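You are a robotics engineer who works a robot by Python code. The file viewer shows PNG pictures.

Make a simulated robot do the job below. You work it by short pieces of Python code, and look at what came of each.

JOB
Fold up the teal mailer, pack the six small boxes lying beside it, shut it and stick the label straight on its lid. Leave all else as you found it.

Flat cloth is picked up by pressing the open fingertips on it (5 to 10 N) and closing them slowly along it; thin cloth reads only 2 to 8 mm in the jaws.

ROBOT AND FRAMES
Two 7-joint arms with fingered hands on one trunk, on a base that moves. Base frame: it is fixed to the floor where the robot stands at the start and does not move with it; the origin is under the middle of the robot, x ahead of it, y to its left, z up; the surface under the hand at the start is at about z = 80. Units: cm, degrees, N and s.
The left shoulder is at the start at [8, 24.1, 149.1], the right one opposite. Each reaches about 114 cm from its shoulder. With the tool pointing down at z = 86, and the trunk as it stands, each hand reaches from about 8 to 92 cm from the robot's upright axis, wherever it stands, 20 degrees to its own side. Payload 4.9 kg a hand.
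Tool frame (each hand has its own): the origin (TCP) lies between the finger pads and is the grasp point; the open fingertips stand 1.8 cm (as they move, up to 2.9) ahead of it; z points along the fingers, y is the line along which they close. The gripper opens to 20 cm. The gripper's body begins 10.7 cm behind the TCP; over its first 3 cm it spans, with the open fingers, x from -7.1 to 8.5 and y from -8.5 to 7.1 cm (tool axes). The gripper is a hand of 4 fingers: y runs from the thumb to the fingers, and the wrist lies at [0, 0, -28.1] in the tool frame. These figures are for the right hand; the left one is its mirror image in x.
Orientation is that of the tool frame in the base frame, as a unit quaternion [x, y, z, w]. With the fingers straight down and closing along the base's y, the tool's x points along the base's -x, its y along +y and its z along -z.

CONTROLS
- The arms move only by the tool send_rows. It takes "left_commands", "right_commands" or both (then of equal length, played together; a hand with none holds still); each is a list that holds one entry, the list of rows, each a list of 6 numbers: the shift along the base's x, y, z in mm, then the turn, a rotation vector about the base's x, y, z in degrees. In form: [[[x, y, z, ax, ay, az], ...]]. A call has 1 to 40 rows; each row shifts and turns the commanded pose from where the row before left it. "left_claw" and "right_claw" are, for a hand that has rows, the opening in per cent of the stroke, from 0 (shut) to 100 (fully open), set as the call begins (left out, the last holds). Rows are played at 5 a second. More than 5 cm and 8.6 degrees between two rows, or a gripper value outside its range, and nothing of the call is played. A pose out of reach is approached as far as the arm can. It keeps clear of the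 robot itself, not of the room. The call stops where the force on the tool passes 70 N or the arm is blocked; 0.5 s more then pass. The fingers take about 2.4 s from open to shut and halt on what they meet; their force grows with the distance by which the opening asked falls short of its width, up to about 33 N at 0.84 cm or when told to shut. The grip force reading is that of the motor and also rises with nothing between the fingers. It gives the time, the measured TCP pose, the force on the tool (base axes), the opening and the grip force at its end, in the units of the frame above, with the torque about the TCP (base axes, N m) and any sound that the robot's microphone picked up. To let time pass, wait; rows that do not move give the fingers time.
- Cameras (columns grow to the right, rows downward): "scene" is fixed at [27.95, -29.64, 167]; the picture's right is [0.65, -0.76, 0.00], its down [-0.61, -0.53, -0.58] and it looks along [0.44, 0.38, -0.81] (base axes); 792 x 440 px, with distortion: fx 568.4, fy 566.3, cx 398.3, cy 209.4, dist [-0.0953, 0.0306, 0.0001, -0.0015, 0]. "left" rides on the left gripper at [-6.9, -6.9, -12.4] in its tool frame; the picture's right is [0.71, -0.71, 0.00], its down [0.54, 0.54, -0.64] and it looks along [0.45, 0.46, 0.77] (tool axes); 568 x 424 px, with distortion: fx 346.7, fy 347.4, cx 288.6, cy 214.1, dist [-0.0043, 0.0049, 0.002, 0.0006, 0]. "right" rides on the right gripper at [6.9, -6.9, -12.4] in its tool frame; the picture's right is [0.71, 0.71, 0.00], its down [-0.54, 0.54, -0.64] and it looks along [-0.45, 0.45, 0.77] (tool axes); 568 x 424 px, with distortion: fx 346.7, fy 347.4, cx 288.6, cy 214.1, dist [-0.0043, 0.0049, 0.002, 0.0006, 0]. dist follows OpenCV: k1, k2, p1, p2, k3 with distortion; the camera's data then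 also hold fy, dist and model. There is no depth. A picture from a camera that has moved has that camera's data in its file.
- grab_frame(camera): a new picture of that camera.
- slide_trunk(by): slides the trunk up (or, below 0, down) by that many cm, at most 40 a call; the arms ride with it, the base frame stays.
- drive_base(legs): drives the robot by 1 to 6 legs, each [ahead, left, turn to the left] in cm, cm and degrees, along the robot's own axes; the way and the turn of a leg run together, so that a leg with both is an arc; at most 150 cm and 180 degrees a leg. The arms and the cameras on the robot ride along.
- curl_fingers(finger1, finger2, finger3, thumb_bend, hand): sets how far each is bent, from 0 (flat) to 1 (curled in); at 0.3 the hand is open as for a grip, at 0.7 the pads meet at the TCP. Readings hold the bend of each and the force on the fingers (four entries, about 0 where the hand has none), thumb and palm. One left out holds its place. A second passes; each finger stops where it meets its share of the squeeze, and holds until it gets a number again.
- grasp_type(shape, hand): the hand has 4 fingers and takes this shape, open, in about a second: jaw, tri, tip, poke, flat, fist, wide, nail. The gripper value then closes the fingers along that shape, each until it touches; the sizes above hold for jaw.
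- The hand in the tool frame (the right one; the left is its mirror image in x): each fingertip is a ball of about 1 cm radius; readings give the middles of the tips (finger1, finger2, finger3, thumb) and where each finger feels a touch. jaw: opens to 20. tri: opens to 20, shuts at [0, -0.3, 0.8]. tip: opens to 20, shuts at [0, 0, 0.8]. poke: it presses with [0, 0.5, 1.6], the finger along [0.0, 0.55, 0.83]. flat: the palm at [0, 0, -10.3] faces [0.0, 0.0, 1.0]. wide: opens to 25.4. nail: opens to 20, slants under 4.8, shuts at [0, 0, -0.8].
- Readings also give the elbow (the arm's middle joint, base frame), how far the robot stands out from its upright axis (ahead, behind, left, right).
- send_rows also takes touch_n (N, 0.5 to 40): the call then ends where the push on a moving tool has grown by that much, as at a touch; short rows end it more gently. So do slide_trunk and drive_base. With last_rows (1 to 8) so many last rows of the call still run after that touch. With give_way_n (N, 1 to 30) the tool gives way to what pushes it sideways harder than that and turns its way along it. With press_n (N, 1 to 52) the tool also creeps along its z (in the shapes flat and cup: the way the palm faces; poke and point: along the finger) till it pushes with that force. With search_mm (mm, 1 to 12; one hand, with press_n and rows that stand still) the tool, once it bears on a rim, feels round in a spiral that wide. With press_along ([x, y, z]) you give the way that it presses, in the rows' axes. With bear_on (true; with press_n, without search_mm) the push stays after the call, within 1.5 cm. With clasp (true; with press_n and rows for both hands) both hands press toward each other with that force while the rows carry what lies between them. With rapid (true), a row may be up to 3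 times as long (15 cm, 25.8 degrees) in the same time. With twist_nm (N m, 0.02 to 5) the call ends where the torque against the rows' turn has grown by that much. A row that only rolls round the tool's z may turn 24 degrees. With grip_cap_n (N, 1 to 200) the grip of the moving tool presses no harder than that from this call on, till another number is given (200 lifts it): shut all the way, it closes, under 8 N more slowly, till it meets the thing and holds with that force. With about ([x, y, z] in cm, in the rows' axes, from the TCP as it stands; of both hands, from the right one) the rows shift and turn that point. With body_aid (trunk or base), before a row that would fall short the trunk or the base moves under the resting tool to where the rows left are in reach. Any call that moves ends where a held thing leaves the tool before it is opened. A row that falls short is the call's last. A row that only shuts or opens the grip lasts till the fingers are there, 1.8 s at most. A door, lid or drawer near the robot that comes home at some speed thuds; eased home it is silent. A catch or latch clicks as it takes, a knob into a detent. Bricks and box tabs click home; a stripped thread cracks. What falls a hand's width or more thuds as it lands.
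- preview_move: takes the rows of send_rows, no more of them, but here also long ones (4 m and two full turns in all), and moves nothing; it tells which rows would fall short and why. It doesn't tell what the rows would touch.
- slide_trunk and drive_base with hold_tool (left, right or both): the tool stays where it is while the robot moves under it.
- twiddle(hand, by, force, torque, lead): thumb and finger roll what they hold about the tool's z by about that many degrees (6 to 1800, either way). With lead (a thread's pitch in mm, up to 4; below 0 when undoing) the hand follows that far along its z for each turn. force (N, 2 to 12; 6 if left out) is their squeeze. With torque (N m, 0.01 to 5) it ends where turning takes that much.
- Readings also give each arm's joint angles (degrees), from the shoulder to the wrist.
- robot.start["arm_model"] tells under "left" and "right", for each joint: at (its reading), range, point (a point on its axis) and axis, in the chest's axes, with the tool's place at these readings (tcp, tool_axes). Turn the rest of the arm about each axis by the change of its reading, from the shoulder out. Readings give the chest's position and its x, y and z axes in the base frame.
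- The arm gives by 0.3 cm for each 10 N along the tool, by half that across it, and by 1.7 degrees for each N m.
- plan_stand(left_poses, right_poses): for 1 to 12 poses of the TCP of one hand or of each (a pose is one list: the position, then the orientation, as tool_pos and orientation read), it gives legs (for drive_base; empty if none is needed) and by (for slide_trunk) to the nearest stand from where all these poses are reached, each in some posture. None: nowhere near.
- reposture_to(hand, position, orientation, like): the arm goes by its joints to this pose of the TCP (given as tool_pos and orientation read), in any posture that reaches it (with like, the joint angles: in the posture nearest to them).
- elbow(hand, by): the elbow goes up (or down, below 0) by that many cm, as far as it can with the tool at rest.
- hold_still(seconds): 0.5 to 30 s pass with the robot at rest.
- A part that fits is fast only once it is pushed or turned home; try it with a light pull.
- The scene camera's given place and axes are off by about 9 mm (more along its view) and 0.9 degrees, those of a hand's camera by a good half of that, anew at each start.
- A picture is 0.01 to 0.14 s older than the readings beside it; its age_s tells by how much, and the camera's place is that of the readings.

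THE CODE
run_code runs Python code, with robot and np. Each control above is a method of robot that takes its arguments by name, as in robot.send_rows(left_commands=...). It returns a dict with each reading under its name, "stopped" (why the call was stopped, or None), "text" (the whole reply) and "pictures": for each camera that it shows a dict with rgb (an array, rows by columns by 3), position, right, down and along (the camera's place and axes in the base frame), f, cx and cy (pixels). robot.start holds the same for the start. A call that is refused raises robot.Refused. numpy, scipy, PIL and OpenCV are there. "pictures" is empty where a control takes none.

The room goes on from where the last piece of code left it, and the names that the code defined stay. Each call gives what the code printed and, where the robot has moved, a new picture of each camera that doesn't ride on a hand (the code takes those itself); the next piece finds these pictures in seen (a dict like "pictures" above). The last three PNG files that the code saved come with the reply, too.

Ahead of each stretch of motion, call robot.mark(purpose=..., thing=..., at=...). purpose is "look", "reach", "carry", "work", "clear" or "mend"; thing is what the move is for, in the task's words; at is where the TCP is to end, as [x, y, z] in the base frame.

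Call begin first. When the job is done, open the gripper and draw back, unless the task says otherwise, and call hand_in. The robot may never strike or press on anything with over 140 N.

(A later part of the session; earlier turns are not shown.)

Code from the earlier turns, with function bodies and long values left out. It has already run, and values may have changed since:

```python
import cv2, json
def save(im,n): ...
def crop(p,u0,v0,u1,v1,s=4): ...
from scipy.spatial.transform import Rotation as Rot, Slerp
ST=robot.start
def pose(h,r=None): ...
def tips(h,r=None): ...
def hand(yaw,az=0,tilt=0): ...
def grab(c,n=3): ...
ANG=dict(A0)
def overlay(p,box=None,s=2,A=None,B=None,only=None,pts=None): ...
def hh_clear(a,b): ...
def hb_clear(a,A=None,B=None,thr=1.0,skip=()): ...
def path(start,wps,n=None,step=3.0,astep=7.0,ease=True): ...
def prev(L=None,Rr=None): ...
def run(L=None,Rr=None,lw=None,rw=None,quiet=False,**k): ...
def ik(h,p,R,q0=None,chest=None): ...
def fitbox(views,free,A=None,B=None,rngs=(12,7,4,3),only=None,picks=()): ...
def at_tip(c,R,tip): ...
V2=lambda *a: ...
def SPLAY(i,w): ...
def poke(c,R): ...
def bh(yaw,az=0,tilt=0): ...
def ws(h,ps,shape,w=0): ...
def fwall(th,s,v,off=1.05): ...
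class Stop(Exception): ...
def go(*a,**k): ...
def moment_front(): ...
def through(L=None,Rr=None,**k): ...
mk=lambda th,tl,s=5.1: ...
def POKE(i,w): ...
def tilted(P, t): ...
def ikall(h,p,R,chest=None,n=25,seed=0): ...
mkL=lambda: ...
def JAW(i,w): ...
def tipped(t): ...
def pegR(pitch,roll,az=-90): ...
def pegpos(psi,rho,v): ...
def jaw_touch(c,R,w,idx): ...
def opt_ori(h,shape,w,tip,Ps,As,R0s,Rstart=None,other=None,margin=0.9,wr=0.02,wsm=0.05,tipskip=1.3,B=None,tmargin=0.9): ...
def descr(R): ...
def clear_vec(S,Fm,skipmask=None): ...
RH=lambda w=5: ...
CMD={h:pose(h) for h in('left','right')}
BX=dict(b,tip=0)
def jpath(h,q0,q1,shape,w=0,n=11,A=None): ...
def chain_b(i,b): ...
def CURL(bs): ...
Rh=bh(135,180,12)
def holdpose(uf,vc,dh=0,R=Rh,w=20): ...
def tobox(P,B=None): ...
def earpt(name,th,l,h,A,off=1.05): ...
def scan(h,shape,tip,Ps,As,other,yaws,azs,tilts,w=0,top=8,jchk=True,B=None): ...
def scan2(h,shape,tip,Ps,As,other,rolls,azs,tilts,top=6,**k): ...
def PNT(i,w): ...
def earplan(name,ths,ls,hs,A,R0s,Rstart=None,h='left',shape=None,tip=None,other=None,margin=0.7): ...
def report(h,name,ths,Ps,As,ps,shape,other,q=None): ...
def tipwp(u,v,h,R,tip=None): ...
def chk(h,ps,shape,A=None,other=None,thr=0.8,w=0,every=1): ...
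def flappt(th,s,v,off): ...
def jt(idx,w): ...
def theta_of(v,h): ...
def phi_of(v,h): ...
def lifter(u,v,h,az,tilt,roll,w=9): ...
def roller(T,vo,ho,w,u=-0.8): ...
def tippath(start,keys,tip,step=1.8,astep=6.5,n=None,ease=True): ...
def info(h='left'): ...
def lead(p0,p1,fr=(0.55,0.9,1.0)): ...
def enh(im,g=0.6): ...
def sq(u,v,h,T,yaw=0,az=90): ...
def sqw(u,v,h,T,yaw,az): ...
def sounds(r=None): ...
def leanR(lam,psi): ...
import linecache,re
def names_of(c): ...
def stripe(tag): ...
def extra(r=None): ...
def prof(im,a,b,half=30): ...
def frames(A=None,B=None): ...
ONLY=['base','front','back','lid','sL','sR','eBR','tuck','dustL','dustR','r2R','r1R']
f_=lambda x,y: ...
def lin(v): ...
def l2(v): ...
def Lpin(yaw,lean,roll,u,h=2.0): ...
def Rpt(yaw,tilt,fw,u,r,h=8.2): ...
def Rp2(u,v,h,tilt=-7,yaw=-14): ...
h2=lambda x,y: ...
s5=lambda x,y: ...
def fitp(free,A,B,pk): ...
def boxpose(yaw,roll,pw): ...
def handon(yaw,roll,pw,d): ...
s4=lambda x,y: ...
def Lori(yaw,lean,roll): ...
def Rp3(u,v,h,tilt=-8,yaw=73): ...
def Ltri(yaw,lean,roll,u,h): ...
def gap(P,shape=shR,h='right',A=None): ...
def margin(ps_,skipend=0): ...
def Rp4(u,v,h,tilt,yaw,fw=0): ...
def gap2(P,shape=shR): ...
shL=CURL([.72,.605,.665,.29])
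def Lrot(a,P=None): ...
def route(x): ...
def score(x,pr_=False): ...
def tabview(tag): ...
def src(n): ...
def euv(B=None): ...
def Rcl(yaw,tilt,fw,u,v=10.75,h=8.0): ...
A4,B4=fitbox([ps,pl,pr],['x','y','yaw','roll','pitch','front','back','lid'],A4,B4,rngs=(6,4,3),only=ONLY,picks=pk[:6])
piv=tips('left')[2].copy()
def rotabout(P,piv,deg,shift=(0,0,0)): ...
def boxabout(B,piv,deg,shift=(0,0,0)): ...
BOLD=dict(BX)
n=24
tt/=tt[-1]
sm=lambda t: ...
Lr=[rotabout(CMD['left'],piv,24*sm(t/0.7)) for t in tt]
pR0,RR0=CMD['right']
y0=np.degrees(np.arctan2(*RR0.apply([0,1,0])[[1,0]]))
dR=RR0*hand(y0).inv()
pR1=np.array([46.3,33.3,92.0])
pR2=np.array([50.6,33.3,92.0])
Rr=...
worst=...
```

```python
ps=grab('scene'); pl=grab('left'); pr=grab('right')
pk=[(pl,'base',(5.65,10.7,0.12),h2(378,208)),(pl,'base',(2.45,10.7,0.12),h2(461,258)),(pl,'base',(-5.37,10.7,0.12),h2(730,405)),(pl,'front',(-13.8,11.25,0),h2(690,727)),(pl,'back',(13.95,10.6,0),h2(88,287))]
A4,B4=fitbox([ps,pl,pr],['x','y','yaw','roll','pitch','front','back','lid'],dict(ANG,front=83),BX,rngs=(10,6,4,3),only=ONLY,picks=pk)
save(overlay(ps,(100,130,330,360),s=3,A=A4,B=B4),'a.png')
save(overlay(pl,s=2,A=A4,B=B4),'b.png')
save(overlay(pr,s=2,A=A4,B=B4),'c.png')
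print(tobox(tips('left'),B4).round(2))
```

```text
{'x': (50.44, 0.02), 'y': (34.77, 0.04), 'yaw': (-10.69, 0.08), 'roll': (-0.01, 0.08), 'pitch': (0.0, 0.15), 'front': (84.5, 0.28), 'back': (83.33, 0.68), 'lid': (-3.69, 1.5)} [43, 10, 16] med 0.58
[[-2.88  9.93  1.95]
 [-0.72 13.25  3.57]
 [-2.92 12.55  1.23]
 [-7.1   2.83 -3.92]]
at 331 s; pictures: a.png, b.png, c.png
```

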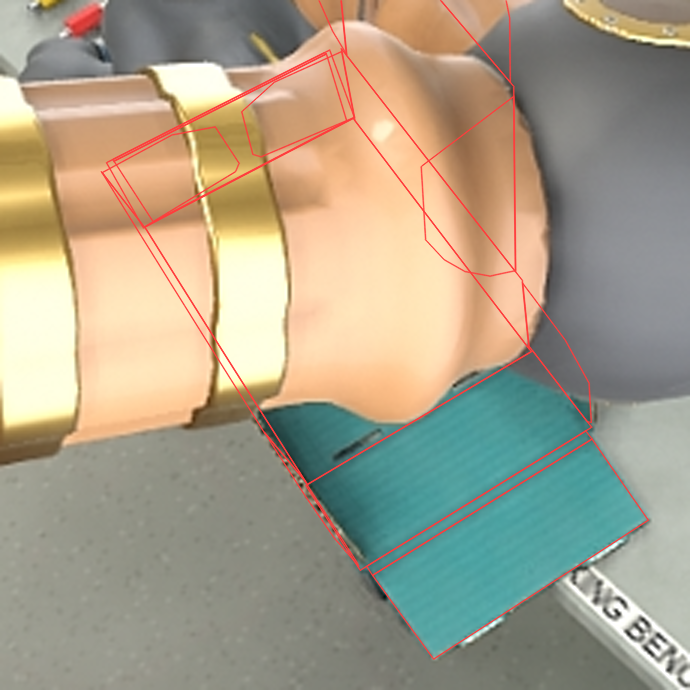

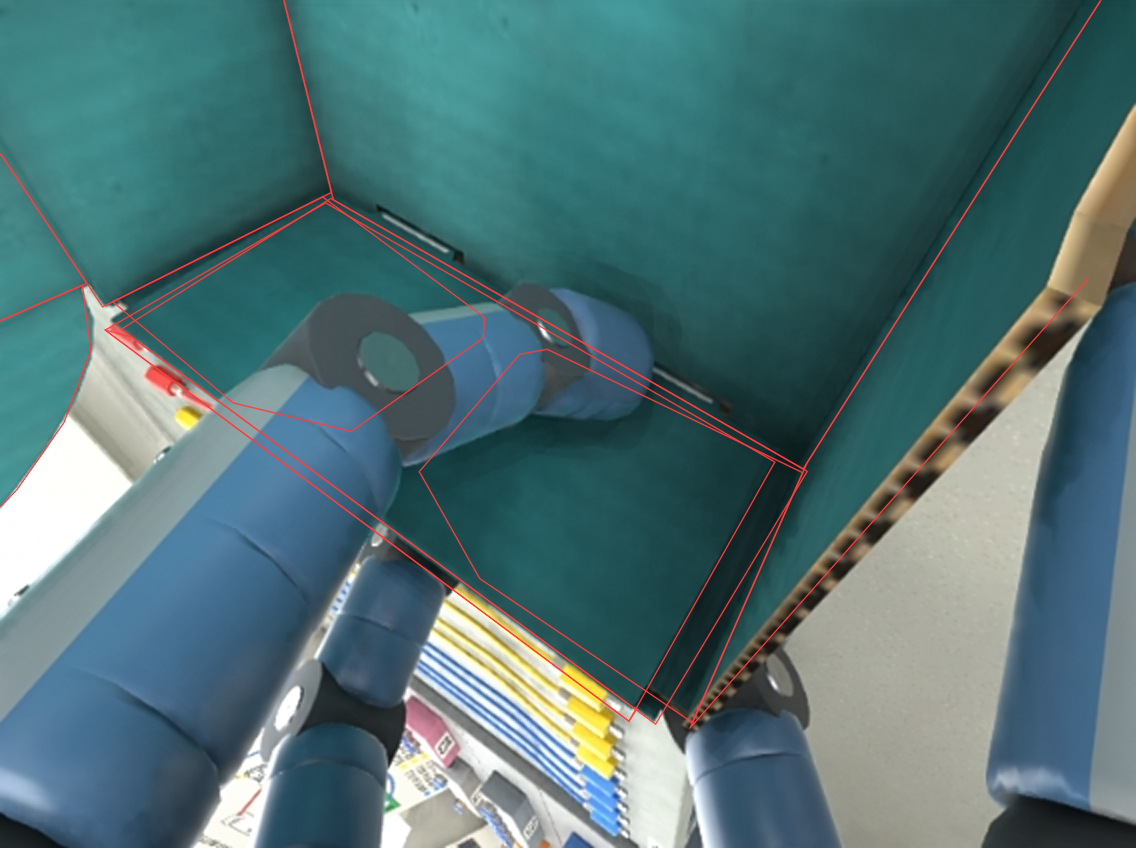

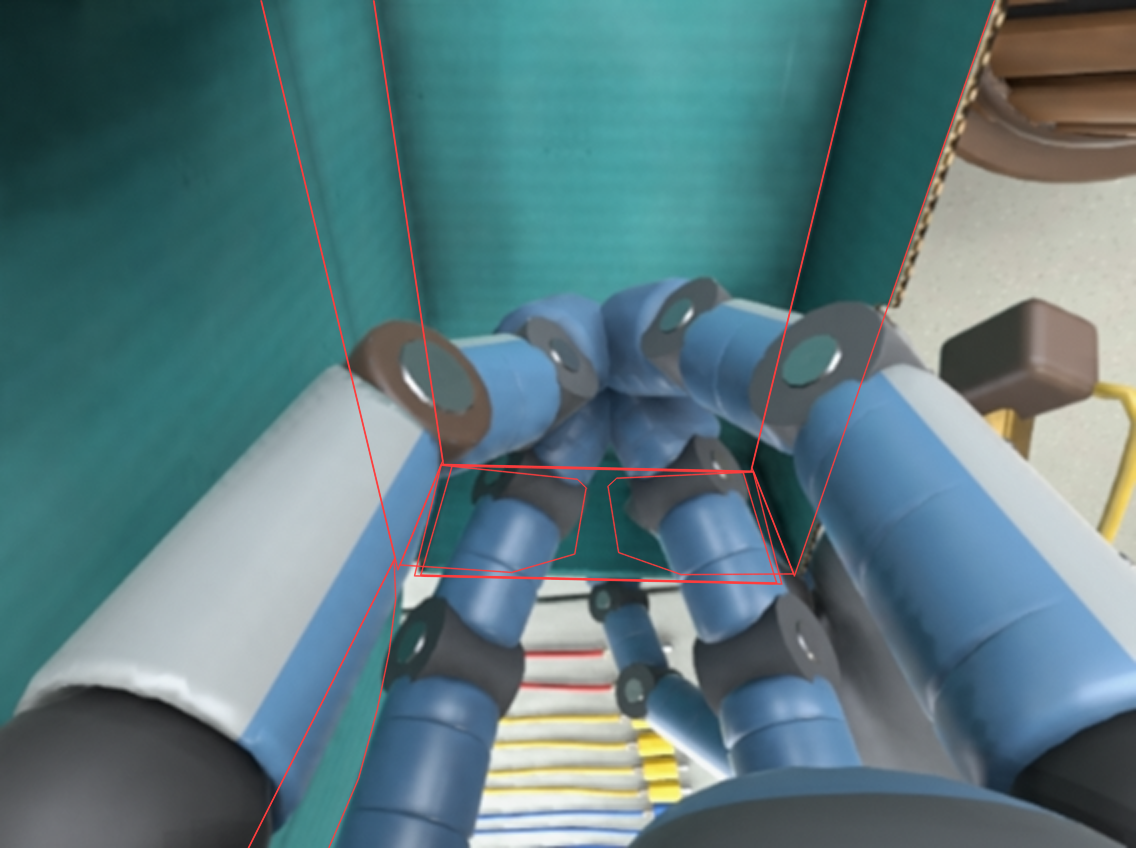

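```python
BX.update(x=B4['x'],y=B4['y'],yaw=B4['yaw']); ANG.update(front=84.5,back=83.3,lid=-2)
eu,ev=euv(); CMD['left']=pose('left'); SL=ws('left',CMD['left'],shL)
PR=lambda u,v,h:Rcl(135,14,5,u,v,h)
rows=path(CMD['right'],[Rcl(135,6,3,2.6,4,10.6),PR(3.3,9.0,10.0),PR(3.3,10.85,8.9)],step=2.2)
for k,s in enumerate(rows):
    S=ws('right',s,JAW,0); print(k,hb_clear(S,thr=.9),hh_clear(S,SL))
robot.mark(purpose='work',thing='mailer left inner wall',at=[float(v) for v in PR(3.3,10.75,7.6)[0]])
t0=tabview('free')
r=go(Rr=rows,quiet=True)
rows=[PR(3.3,10.85-0.02*i,8.9-0.3*i) for i in range(1,9)]
r=run(Rr=rows,touch_n=18,quiet=True); info('right'); info('left'); print(ST['right_touch'] if 'right_touch' in ST else '', np.array(ST['right_wrist_force'])@np.c_[eu,ev,[0,0,1]])
t1=tabview('20N')
save(np.vstack([t0,t1]),'a.png'); save(overlay(grab('left'),s=2),'b.png'); save(overlay(grab('right'),s=2),'c.png')
```

```text
0 {} (np.float64(1.13), 'f2.0', 'body')
1 {} (np.float64(1.3), 'f2.0', 'body')
2 {} (np.float64(1.68), 'f2.0', 'body')
3 {} (np.float64(1.55), 'f2.0', 'body')
4 {} (np.float64(1.65), 'f2.0', 'body')
5 {} (np.float64(1.98), 'f2.0', 'body')
6 {} (np.float64(1.74), 'f1.0', 'f1.0')
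7 {'r1L:f1.2': 0.89, 'r1L:f2.2': 0.62, 'r1L:f3.2': 0.74, 'r2L:f1.2': 0.89, 'r2L:f2.2': 0.62, 'r2L:f3.2': 0.74} (np.float64(1.55), 'f1.0', 'f1.0')
338.4 stop stopped in row 6 (right hand): the force on the tool changed by as much as was asked; the commanded pose now lies on the row's line, as far along as the tool got w 0.02 F [-1.3, -0.3, 2.7] ff [0.0, 0.0, 0.1, 0.0, 0.0, 0.0] tips [[2.64, 9.25, 7.9], [2.53, 10.57, 7.92], [3.86, 10.73, 8.28], [3.93, 9.5, 8.03]] | other [-0.8, -1.8, 3.9] [6.1, 0.1, 10.8, 0.0, 0.0, 0.1]
338.4 stop stopped in row 6 (right hand): the force on the tool changed by as much as was asked; the commanded pose now lies on the row's line, as far along as the tool got w 8.68 F [-0.8, -1.8, 3.9] ff [6.1, 0.1, 10.8, 0.0, 0.0, 0.1] tips [[-2.87, 9.95, 1.96], [-0.72, 13.26, 3.58], [-2.91, 12.56, 1.24], [-7.09, 2.84, -3.91]] | other [-1.3, -0.3, 2.7] [0.0, 0.0, 0.1, 0.0, 0.0, 0.0]
 [-1.22 -0.54  2.7 ]
at 346 s; pictures: scene, a.png, b.png, c.png
```

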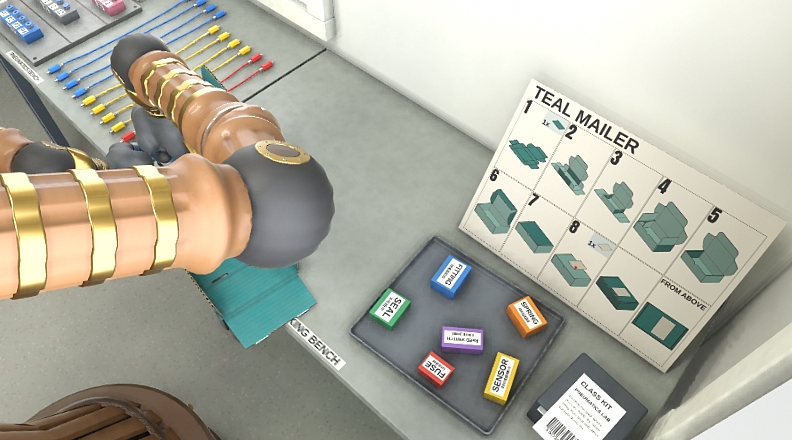

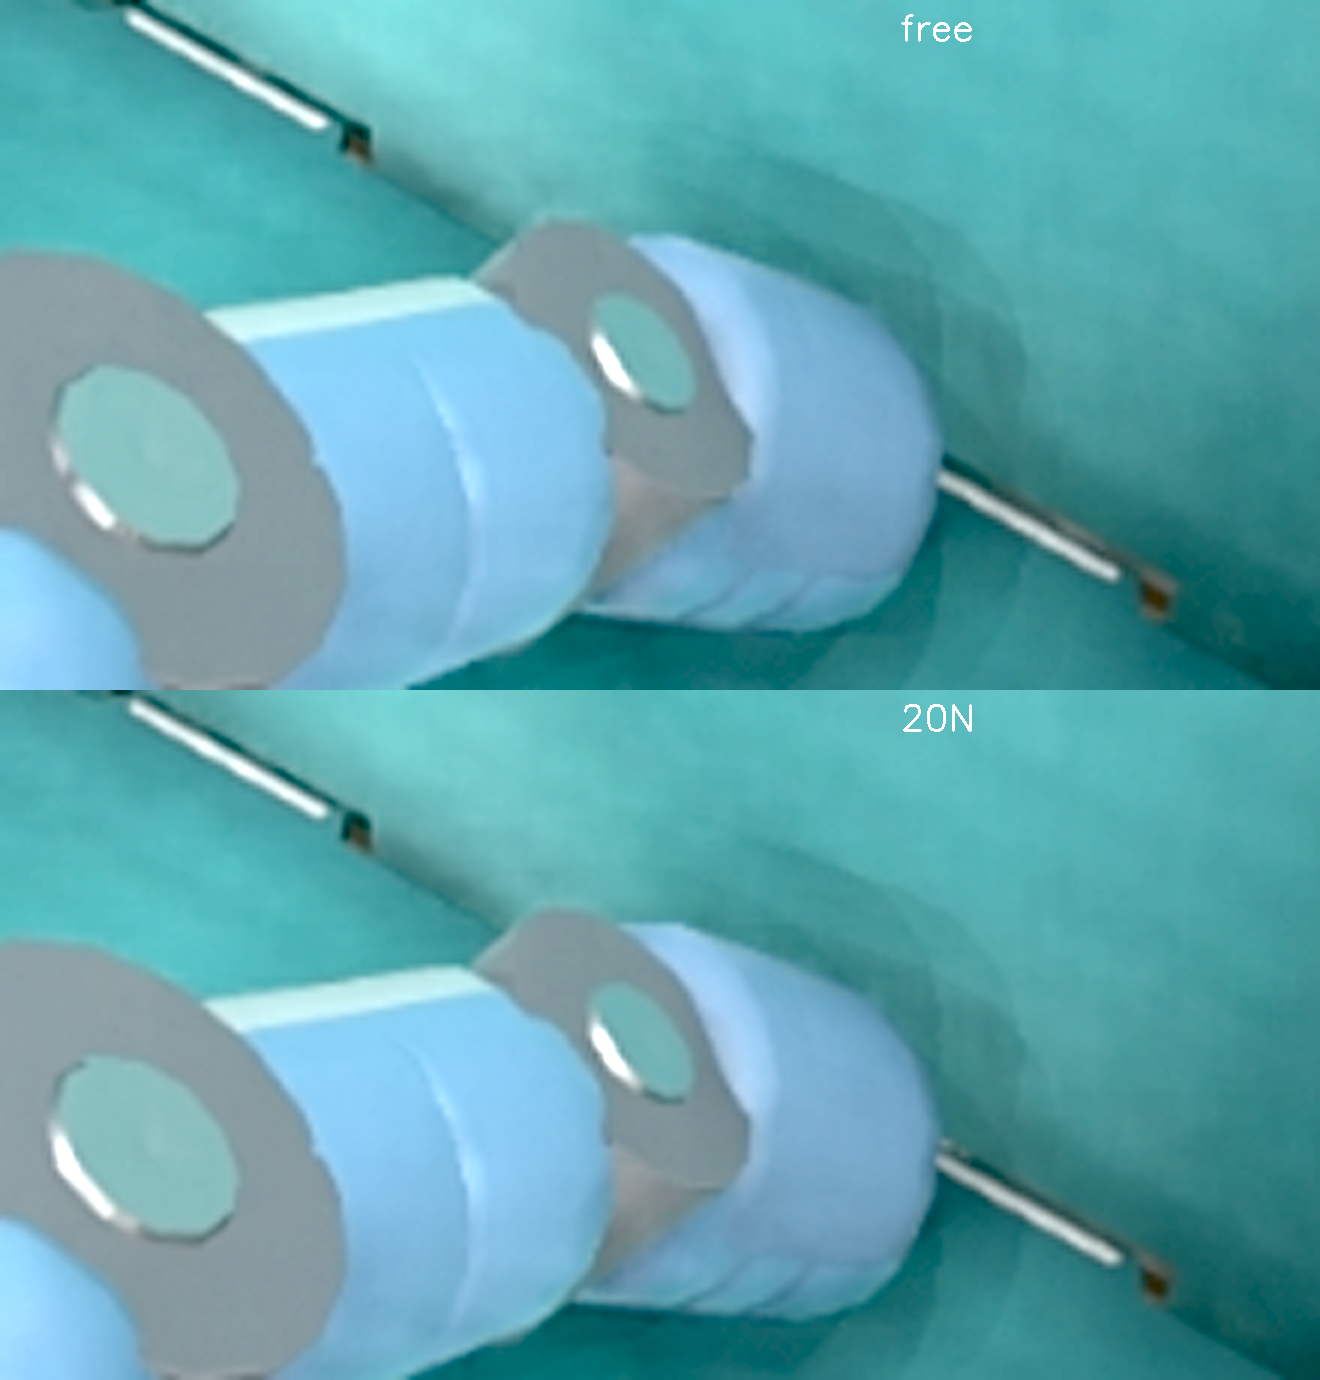

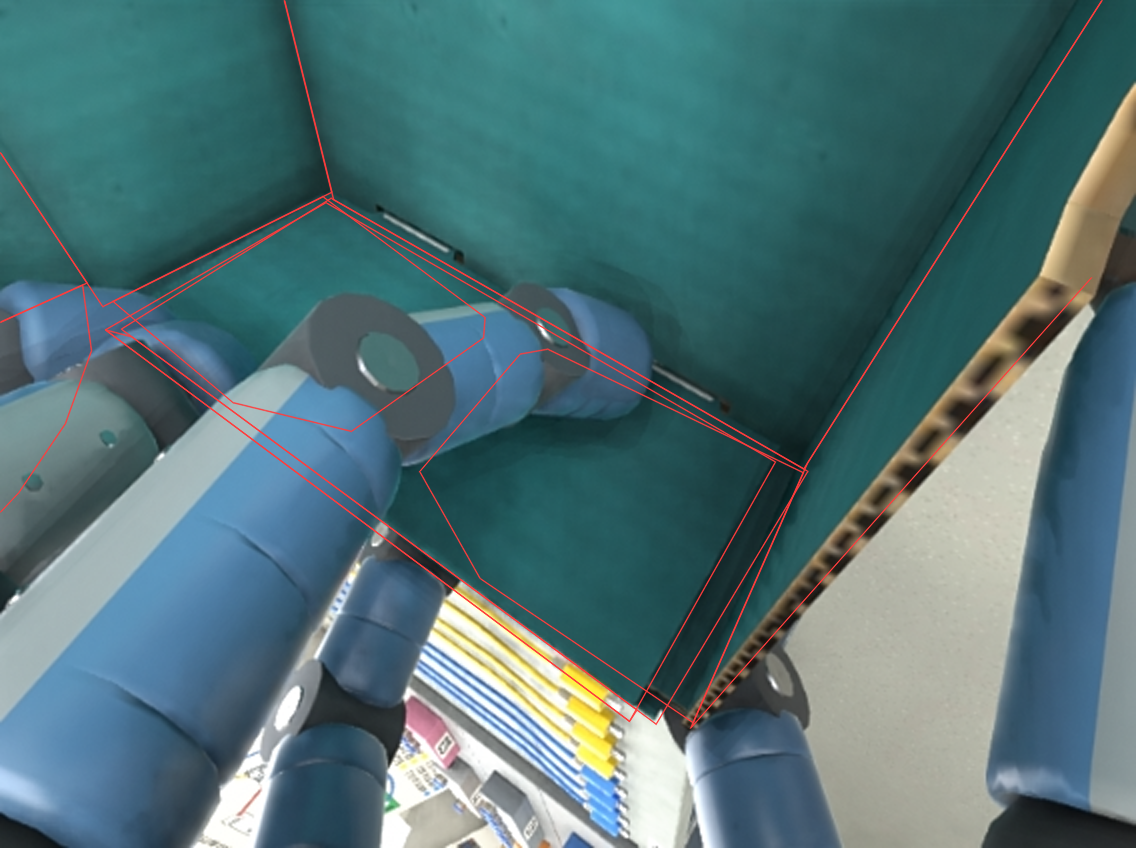

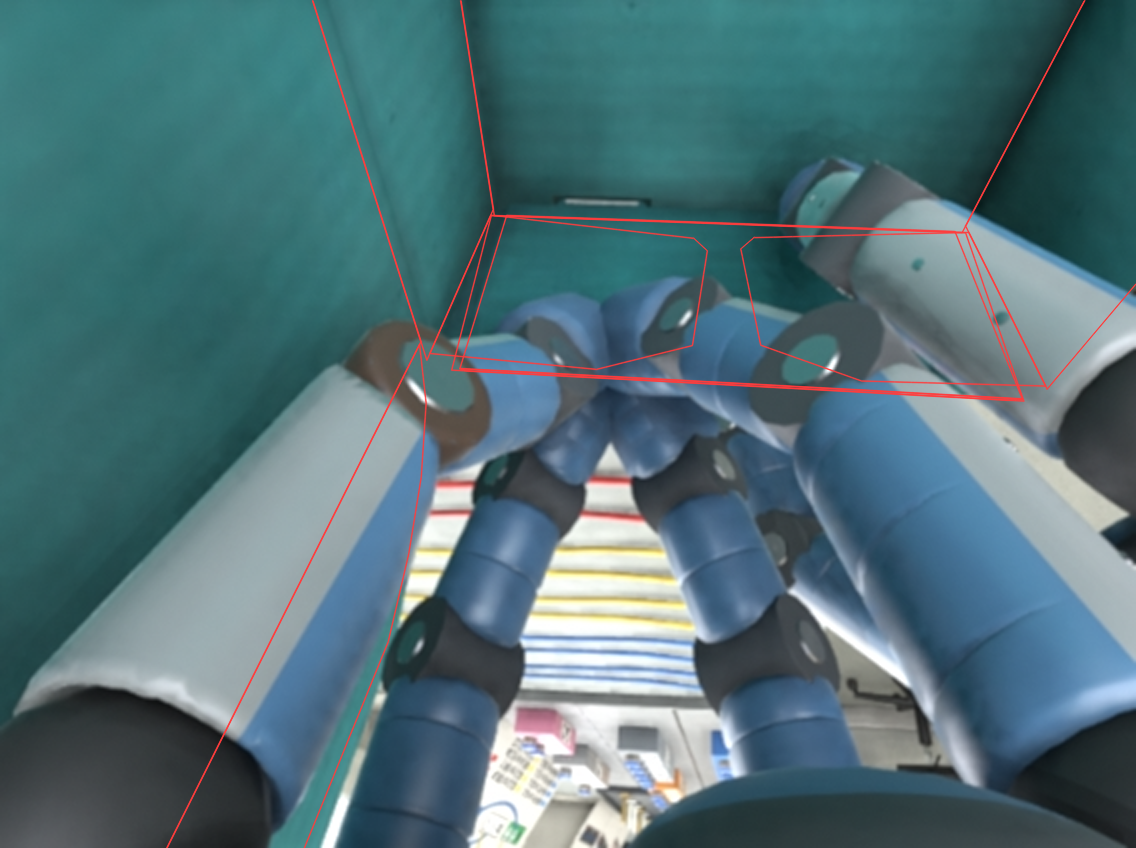

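```python
def Fb(h): return (np.array(ST[h+'_wrist_force'])@np.c_[euv()[0],euv()[1],[0,0,1]]).round(1)
def rtab(tag):
    p=grab('right',5); im=enh(crop(p,250,80,360,120,12),0.6).copy(); cv2.putText(im,tag,(1000,40),0,1.2,(255,255,255),2); return im
def ltab(tag):
    p=grab('left',5); im=enh(crop(p,165,92,275,142,12),0.6).copy(); cv2.putText(im,tag,(1000,40),0,1.2,(255,255,255),2); return im
a0,b0=ltab('touch'),rtab('touch')
p,R=CMD['right']; P1=(p+0.2*ev,R)
d=np.array([0,0,-1.])-0.08*ev
robot.mark(purpose='work',thing='mailer left inner wall',at=[float(v) for v in P1[0]-[0,0,.5]])
r=run(Rr=[P1]*9,press_n=35,press_along=[float(v) for v in d/np.linalg.norm(d)],bear_on=True,quiet=True)
info('right'); info('left'); print(Fb('right'),Fb('left')); sounds(); extra()
a1,b1=ltab('35N'),rtab('35N')
save(np.vstack([a0,a1]),'a.png'); save(np.vstack([b0,b1]),'b.png'); save(overlay(grab('left'),s=2),'c.png')
```

```text
354.6 stop None w 0.02 F [-5.2, -2.4, 35.4] ff [0.0, 87.4, 0.1, 0.0, 0.0, 0.0] tips [[2.49, 9.56, 7.66], [2.51, 10.83, 7.86], [3.67, 10.97, 8.05], [3.78, 9.81, 7.79]] | other [1.4, 0.8, 1.9] [4.9, 0.1, 13.3, 0.1, 0.0, 0.0]
   SOUND heard click, click
354.6 stop None w 8.69 F [1.4, 0.8, 1.9] ff [4.9, 0.1, 13.3, 0.1, 0.0, 0.0] tips [[-2.88, 10.13, 1.93], [-0.74, 13.26, 3.57], [-2.93, 12.57, 1.22], [-7.08, 2.86, -3.99]] | other [-5.2, -2.4, 35.4] [0.0, 87.4, 0.1, 0.0, 0.0, 0.0]
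   SOUND heard click, click
[-4.7 -3.3 35.4] [1.2 1.  1.9]
   >> heard: click, click
   extra: [('right_still pressing with', 35), ('heard', 'click, click')]
at 355 s; pictures: scene, a.png, b.png, c.png
```

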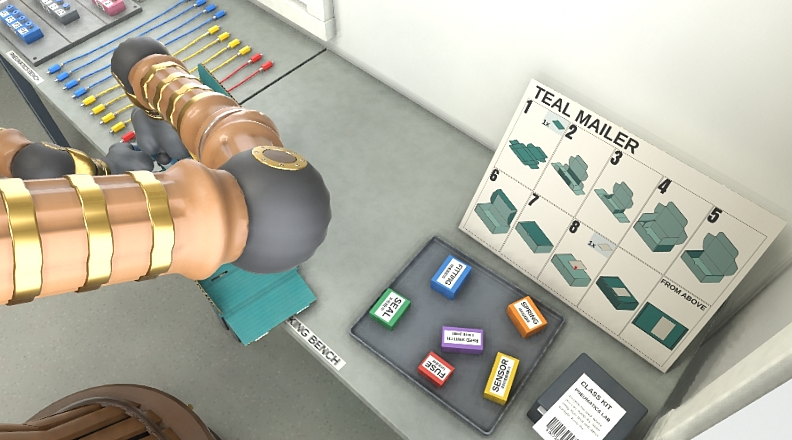

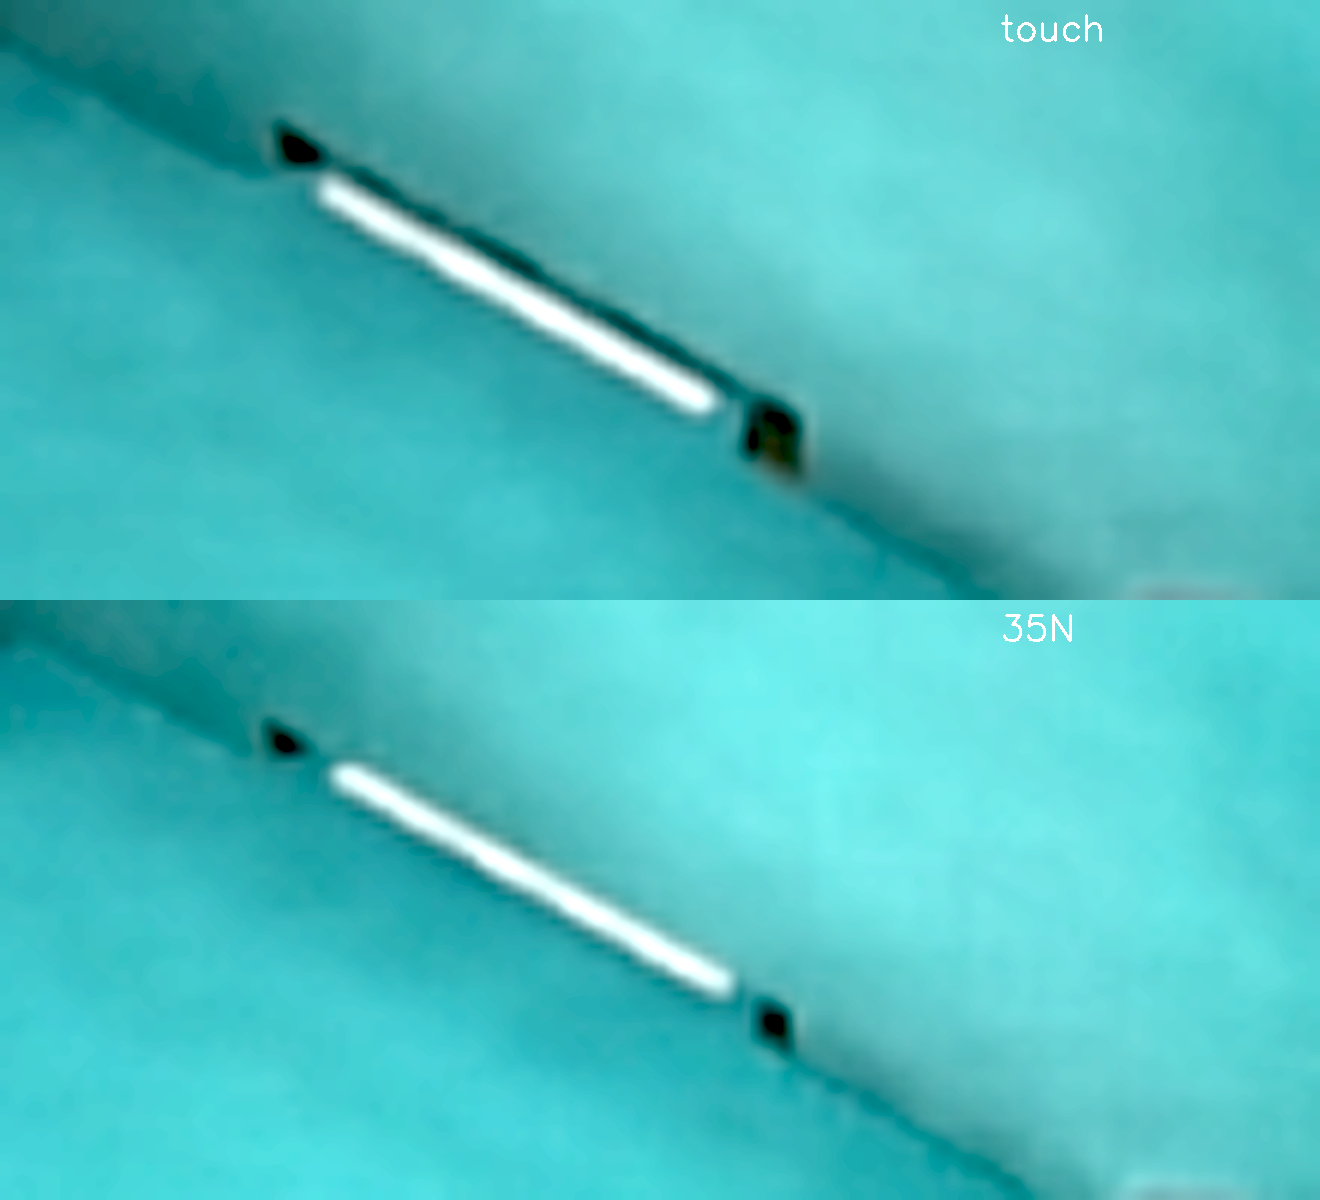

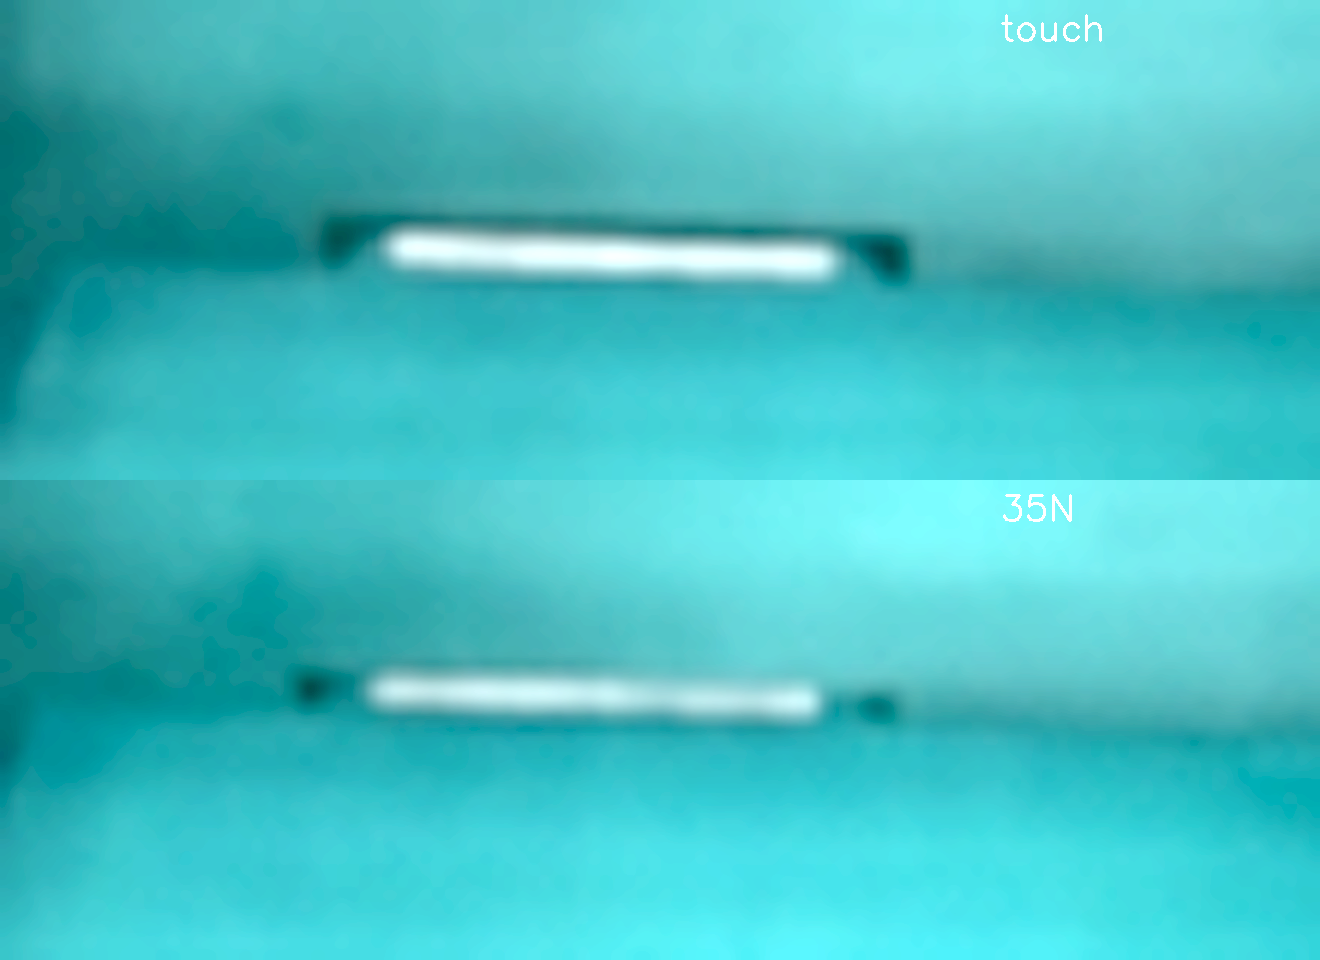

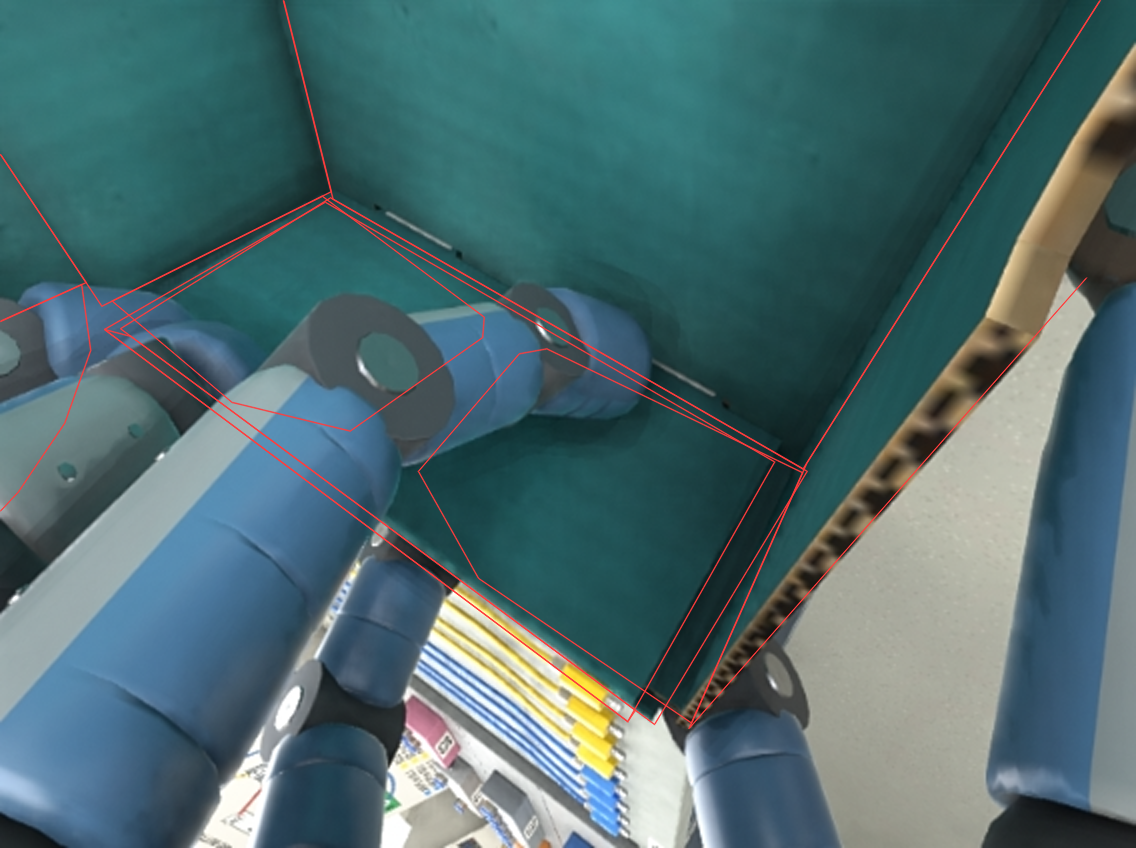

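```python
CMD['right']=pose('right')
rows=path(CMD['right'],[PR(3.3,10.3,9.8),Rcl(135,8,3,2.6,4,11.0),Rcl(135,3,3,1.8,0,11.5)],step=2.4)
robot.mark(purpose='clear',thing='mailer left inner wall',at=[float(v) for v in rows[-1][0]])
r=run(Rr=rows,quiet=True); info('right'); info('left'); extra()
save(ltab('after'),'a.png'); save(overlay(grab('left'),s=2),'b.png'); save(overlay(grab('right'),s=2),'c.png')
```

```text
355.5 stop stopped in row 3 (left hand): the held thing left the tool; the commanded pose is now the measured one w 0.02 F [0.5, 0.8, 0.8] ff [0.0, 0.0, 0.0, 0.1, 0.1, 0.0] tips [[2.75, 8.91, 7.69], [2.61, 10.15, 7.77], [3.92, 10.41, 8.03], [4.04, 9.15, 7.8]] | other [0.3, -0.8, 0.9] [5.9, 0.0, 7.4, 0.0, 0.0, 0.1]
355.5 stop stopped in row 3 (left hand): the held thing left the tool; the commanded pose is now the measured one w 8.7 F [0.3, -0.8, 0.9] ff [5.9, 0.0, 7.4, 0.0, 0.0, 0.1] tips [[-3.26, 10.04, 1.99], [-0.93, 13.24, 3.62], [-3.16, 12.47, 1.2], [-7.28, 2.81, -3.88]] | other [0.5, 0.8, 0.8] [0.0, 0.0, 0.0, 0.1, 0.1, 0.0]
   extra: [('stopped in row 3 (left hand)', 'the held thing left the tool; the commanded pose is now the measured one')]
at 362 s; pictures: scene, a.png, b.png, c.png
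```

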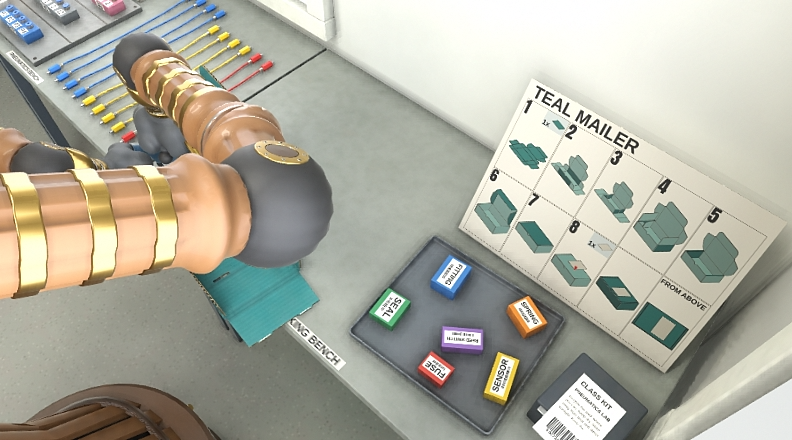

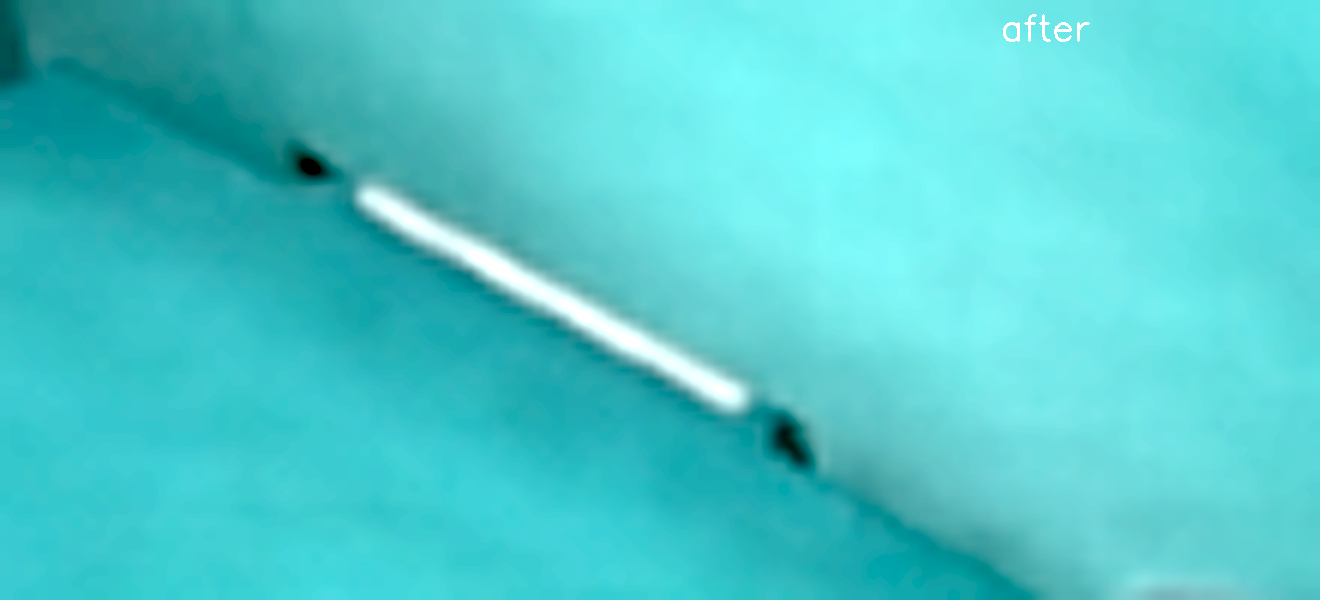

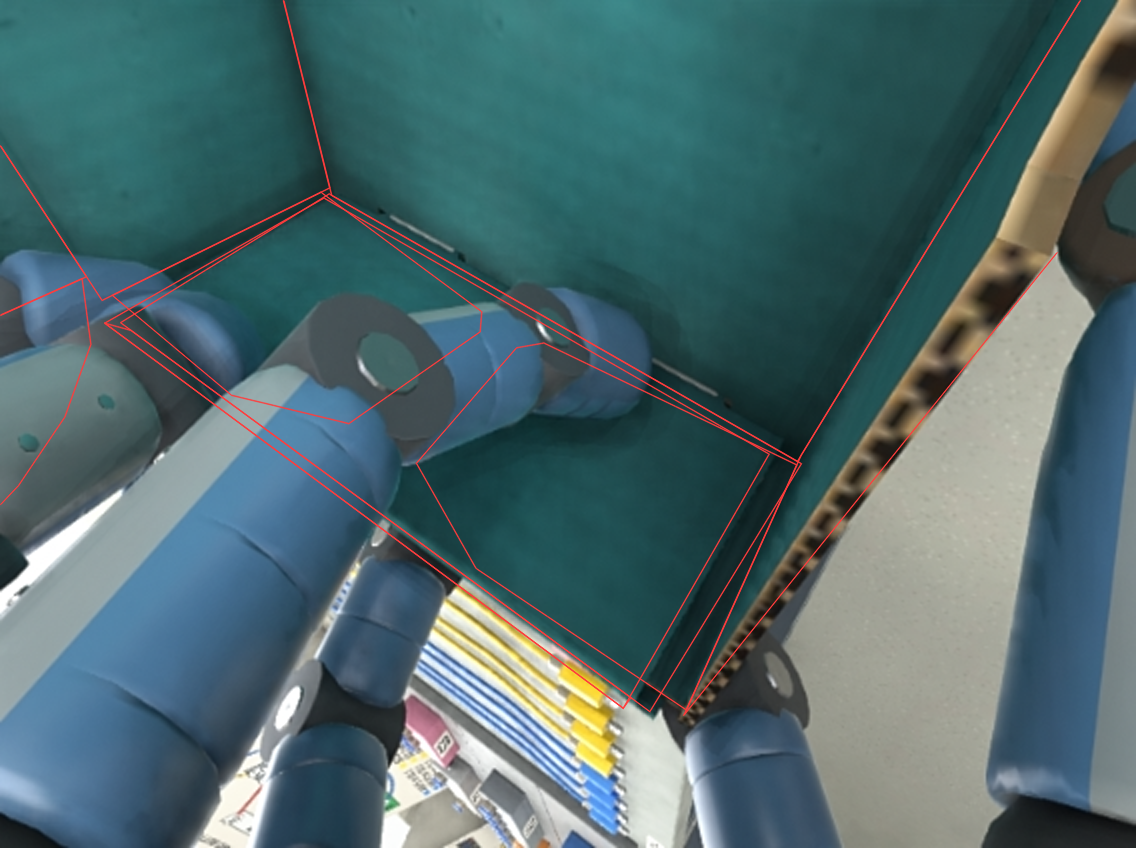

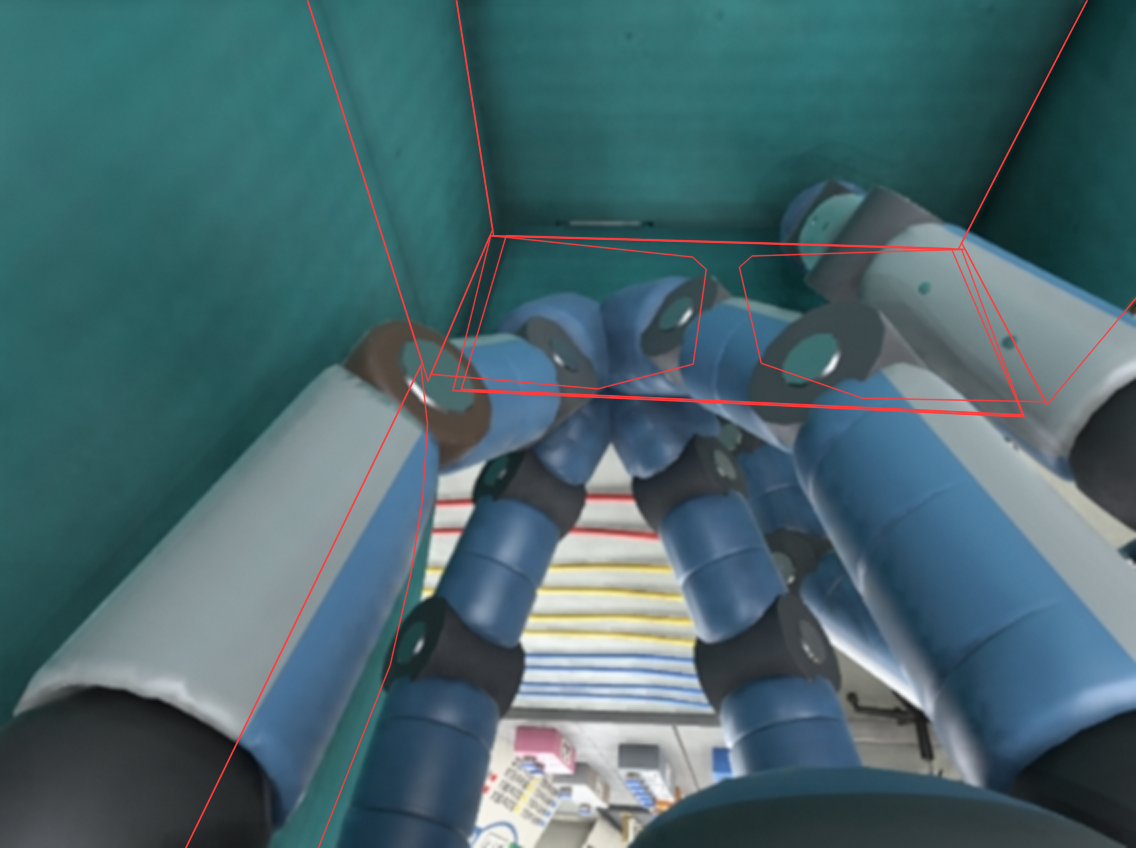

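```python
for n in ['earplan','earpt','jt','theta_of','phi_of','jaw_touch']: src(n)
print(descr(Rh), roller.__code__.co_filename)
ks=[k for k in linecache.cache if 'piece' in k or 'code' in k or k.startswith('<')]; print(ks[:5],len(ks))
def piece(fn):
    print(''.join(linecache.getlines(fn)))
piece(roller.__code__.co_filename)
```

```text
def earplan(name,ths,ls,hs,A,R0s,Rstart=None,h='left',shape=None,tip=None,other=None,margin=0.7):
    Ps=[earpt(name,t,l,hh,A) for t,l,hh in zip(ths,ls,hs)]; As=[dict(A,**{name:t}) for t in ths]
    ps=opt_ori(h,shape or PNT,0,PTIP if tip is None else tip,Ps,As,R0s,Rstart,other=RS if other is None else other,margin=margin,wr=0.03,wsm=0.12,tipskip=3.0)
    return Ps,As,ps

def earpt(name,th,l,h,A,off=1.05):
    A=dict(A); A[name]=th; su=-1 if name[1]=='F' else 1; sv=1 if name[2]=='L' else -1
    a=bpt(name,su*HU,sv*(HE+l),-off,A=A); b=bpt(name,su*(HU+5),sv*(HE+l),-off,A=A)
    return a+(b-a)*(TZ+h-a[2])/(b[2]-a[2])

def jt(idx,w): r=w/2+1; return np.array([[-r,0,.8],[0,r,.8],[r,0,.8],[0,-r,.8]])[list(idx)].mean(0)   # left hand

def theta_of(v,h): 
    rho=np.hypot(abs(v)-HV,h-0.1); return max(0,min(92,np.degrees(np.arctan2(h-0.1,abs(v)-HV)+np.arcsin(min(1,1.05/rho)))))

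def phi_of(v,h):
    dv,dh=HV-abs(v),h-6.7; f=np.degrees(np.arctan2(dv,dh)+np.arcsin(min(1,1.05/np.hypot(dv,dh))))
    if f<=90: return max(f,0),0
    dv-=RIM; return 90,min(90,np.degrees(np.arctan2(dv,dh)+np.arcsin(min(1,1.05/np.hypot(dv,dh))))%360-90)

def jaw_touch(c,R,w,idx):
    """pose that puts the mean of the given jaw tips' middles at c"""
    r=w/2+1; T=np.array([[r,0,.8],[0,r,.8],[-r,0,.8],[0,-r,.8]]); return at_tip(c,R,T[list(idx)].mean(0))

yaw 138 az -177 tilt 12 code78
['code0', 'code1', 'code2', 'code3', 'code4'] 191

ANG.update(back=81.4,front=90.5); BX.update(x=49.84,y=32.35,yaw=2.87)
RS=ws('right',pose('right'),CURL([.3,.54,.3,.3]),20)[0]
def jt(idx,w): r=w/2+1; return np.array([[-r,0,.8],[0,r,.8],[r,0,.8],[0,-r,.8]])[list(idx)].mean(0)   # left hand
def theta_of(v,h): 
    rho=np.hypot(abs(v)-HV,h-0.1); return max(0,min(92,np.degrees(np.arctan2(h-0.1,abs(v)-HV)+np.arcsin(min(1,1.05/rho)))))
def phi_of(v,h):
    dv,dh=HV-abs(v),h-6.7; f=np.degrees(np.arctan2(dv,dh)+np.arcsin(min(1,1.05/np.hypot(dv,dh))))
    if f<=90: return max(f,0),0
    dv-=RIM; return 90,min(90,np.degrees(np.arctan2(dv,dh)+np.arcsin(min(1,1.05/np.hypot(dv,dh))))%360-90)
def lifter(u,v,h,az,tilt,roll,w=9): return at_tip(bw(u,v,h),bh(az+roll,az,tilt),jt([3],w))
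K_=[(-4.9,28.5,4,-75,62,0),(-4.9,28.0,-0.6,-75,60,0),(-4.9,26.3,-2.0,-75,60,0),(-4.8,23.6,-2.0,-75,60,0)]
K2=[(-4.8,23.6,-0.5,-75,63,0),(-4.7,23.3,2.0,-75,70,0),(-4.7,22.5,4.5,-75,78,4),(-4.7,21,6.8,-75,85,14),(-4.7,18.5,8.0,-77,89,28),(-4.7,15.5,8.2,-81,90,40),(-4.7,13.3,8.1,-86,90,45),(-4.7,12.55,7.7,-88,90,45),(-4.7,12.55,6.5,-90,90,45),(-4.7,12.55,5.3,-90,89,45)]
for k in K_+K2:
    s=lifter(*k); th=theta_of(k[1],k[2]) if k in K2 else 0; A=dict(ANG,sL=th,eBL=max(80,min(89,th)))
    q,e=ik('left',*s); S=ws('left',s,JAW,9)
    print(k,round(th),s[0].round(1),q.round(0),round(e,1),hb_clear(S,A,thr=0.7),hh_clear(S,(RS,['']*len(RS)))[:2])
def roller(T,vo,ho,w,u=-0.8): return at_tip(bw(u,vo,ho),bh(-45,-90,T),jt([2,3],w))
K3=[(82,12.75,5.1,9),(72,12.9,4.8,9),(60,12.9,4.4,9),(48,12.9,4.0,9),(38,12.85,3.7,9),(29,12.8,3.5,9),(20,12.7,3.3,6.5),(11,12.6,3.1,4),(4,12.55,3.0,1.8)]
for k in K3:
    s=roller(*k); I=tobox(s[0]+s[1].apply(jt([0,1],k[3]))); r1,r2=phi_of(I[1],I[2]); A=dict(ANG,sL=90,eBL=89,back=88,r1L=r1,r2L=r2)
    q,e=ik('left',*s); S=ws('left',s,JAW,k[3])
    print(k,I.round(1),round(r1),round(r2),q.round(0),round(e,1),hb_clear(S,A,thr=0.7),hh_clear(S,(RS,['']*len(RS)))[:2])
at 362 s; pictures: none, as the robot has not moved
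```

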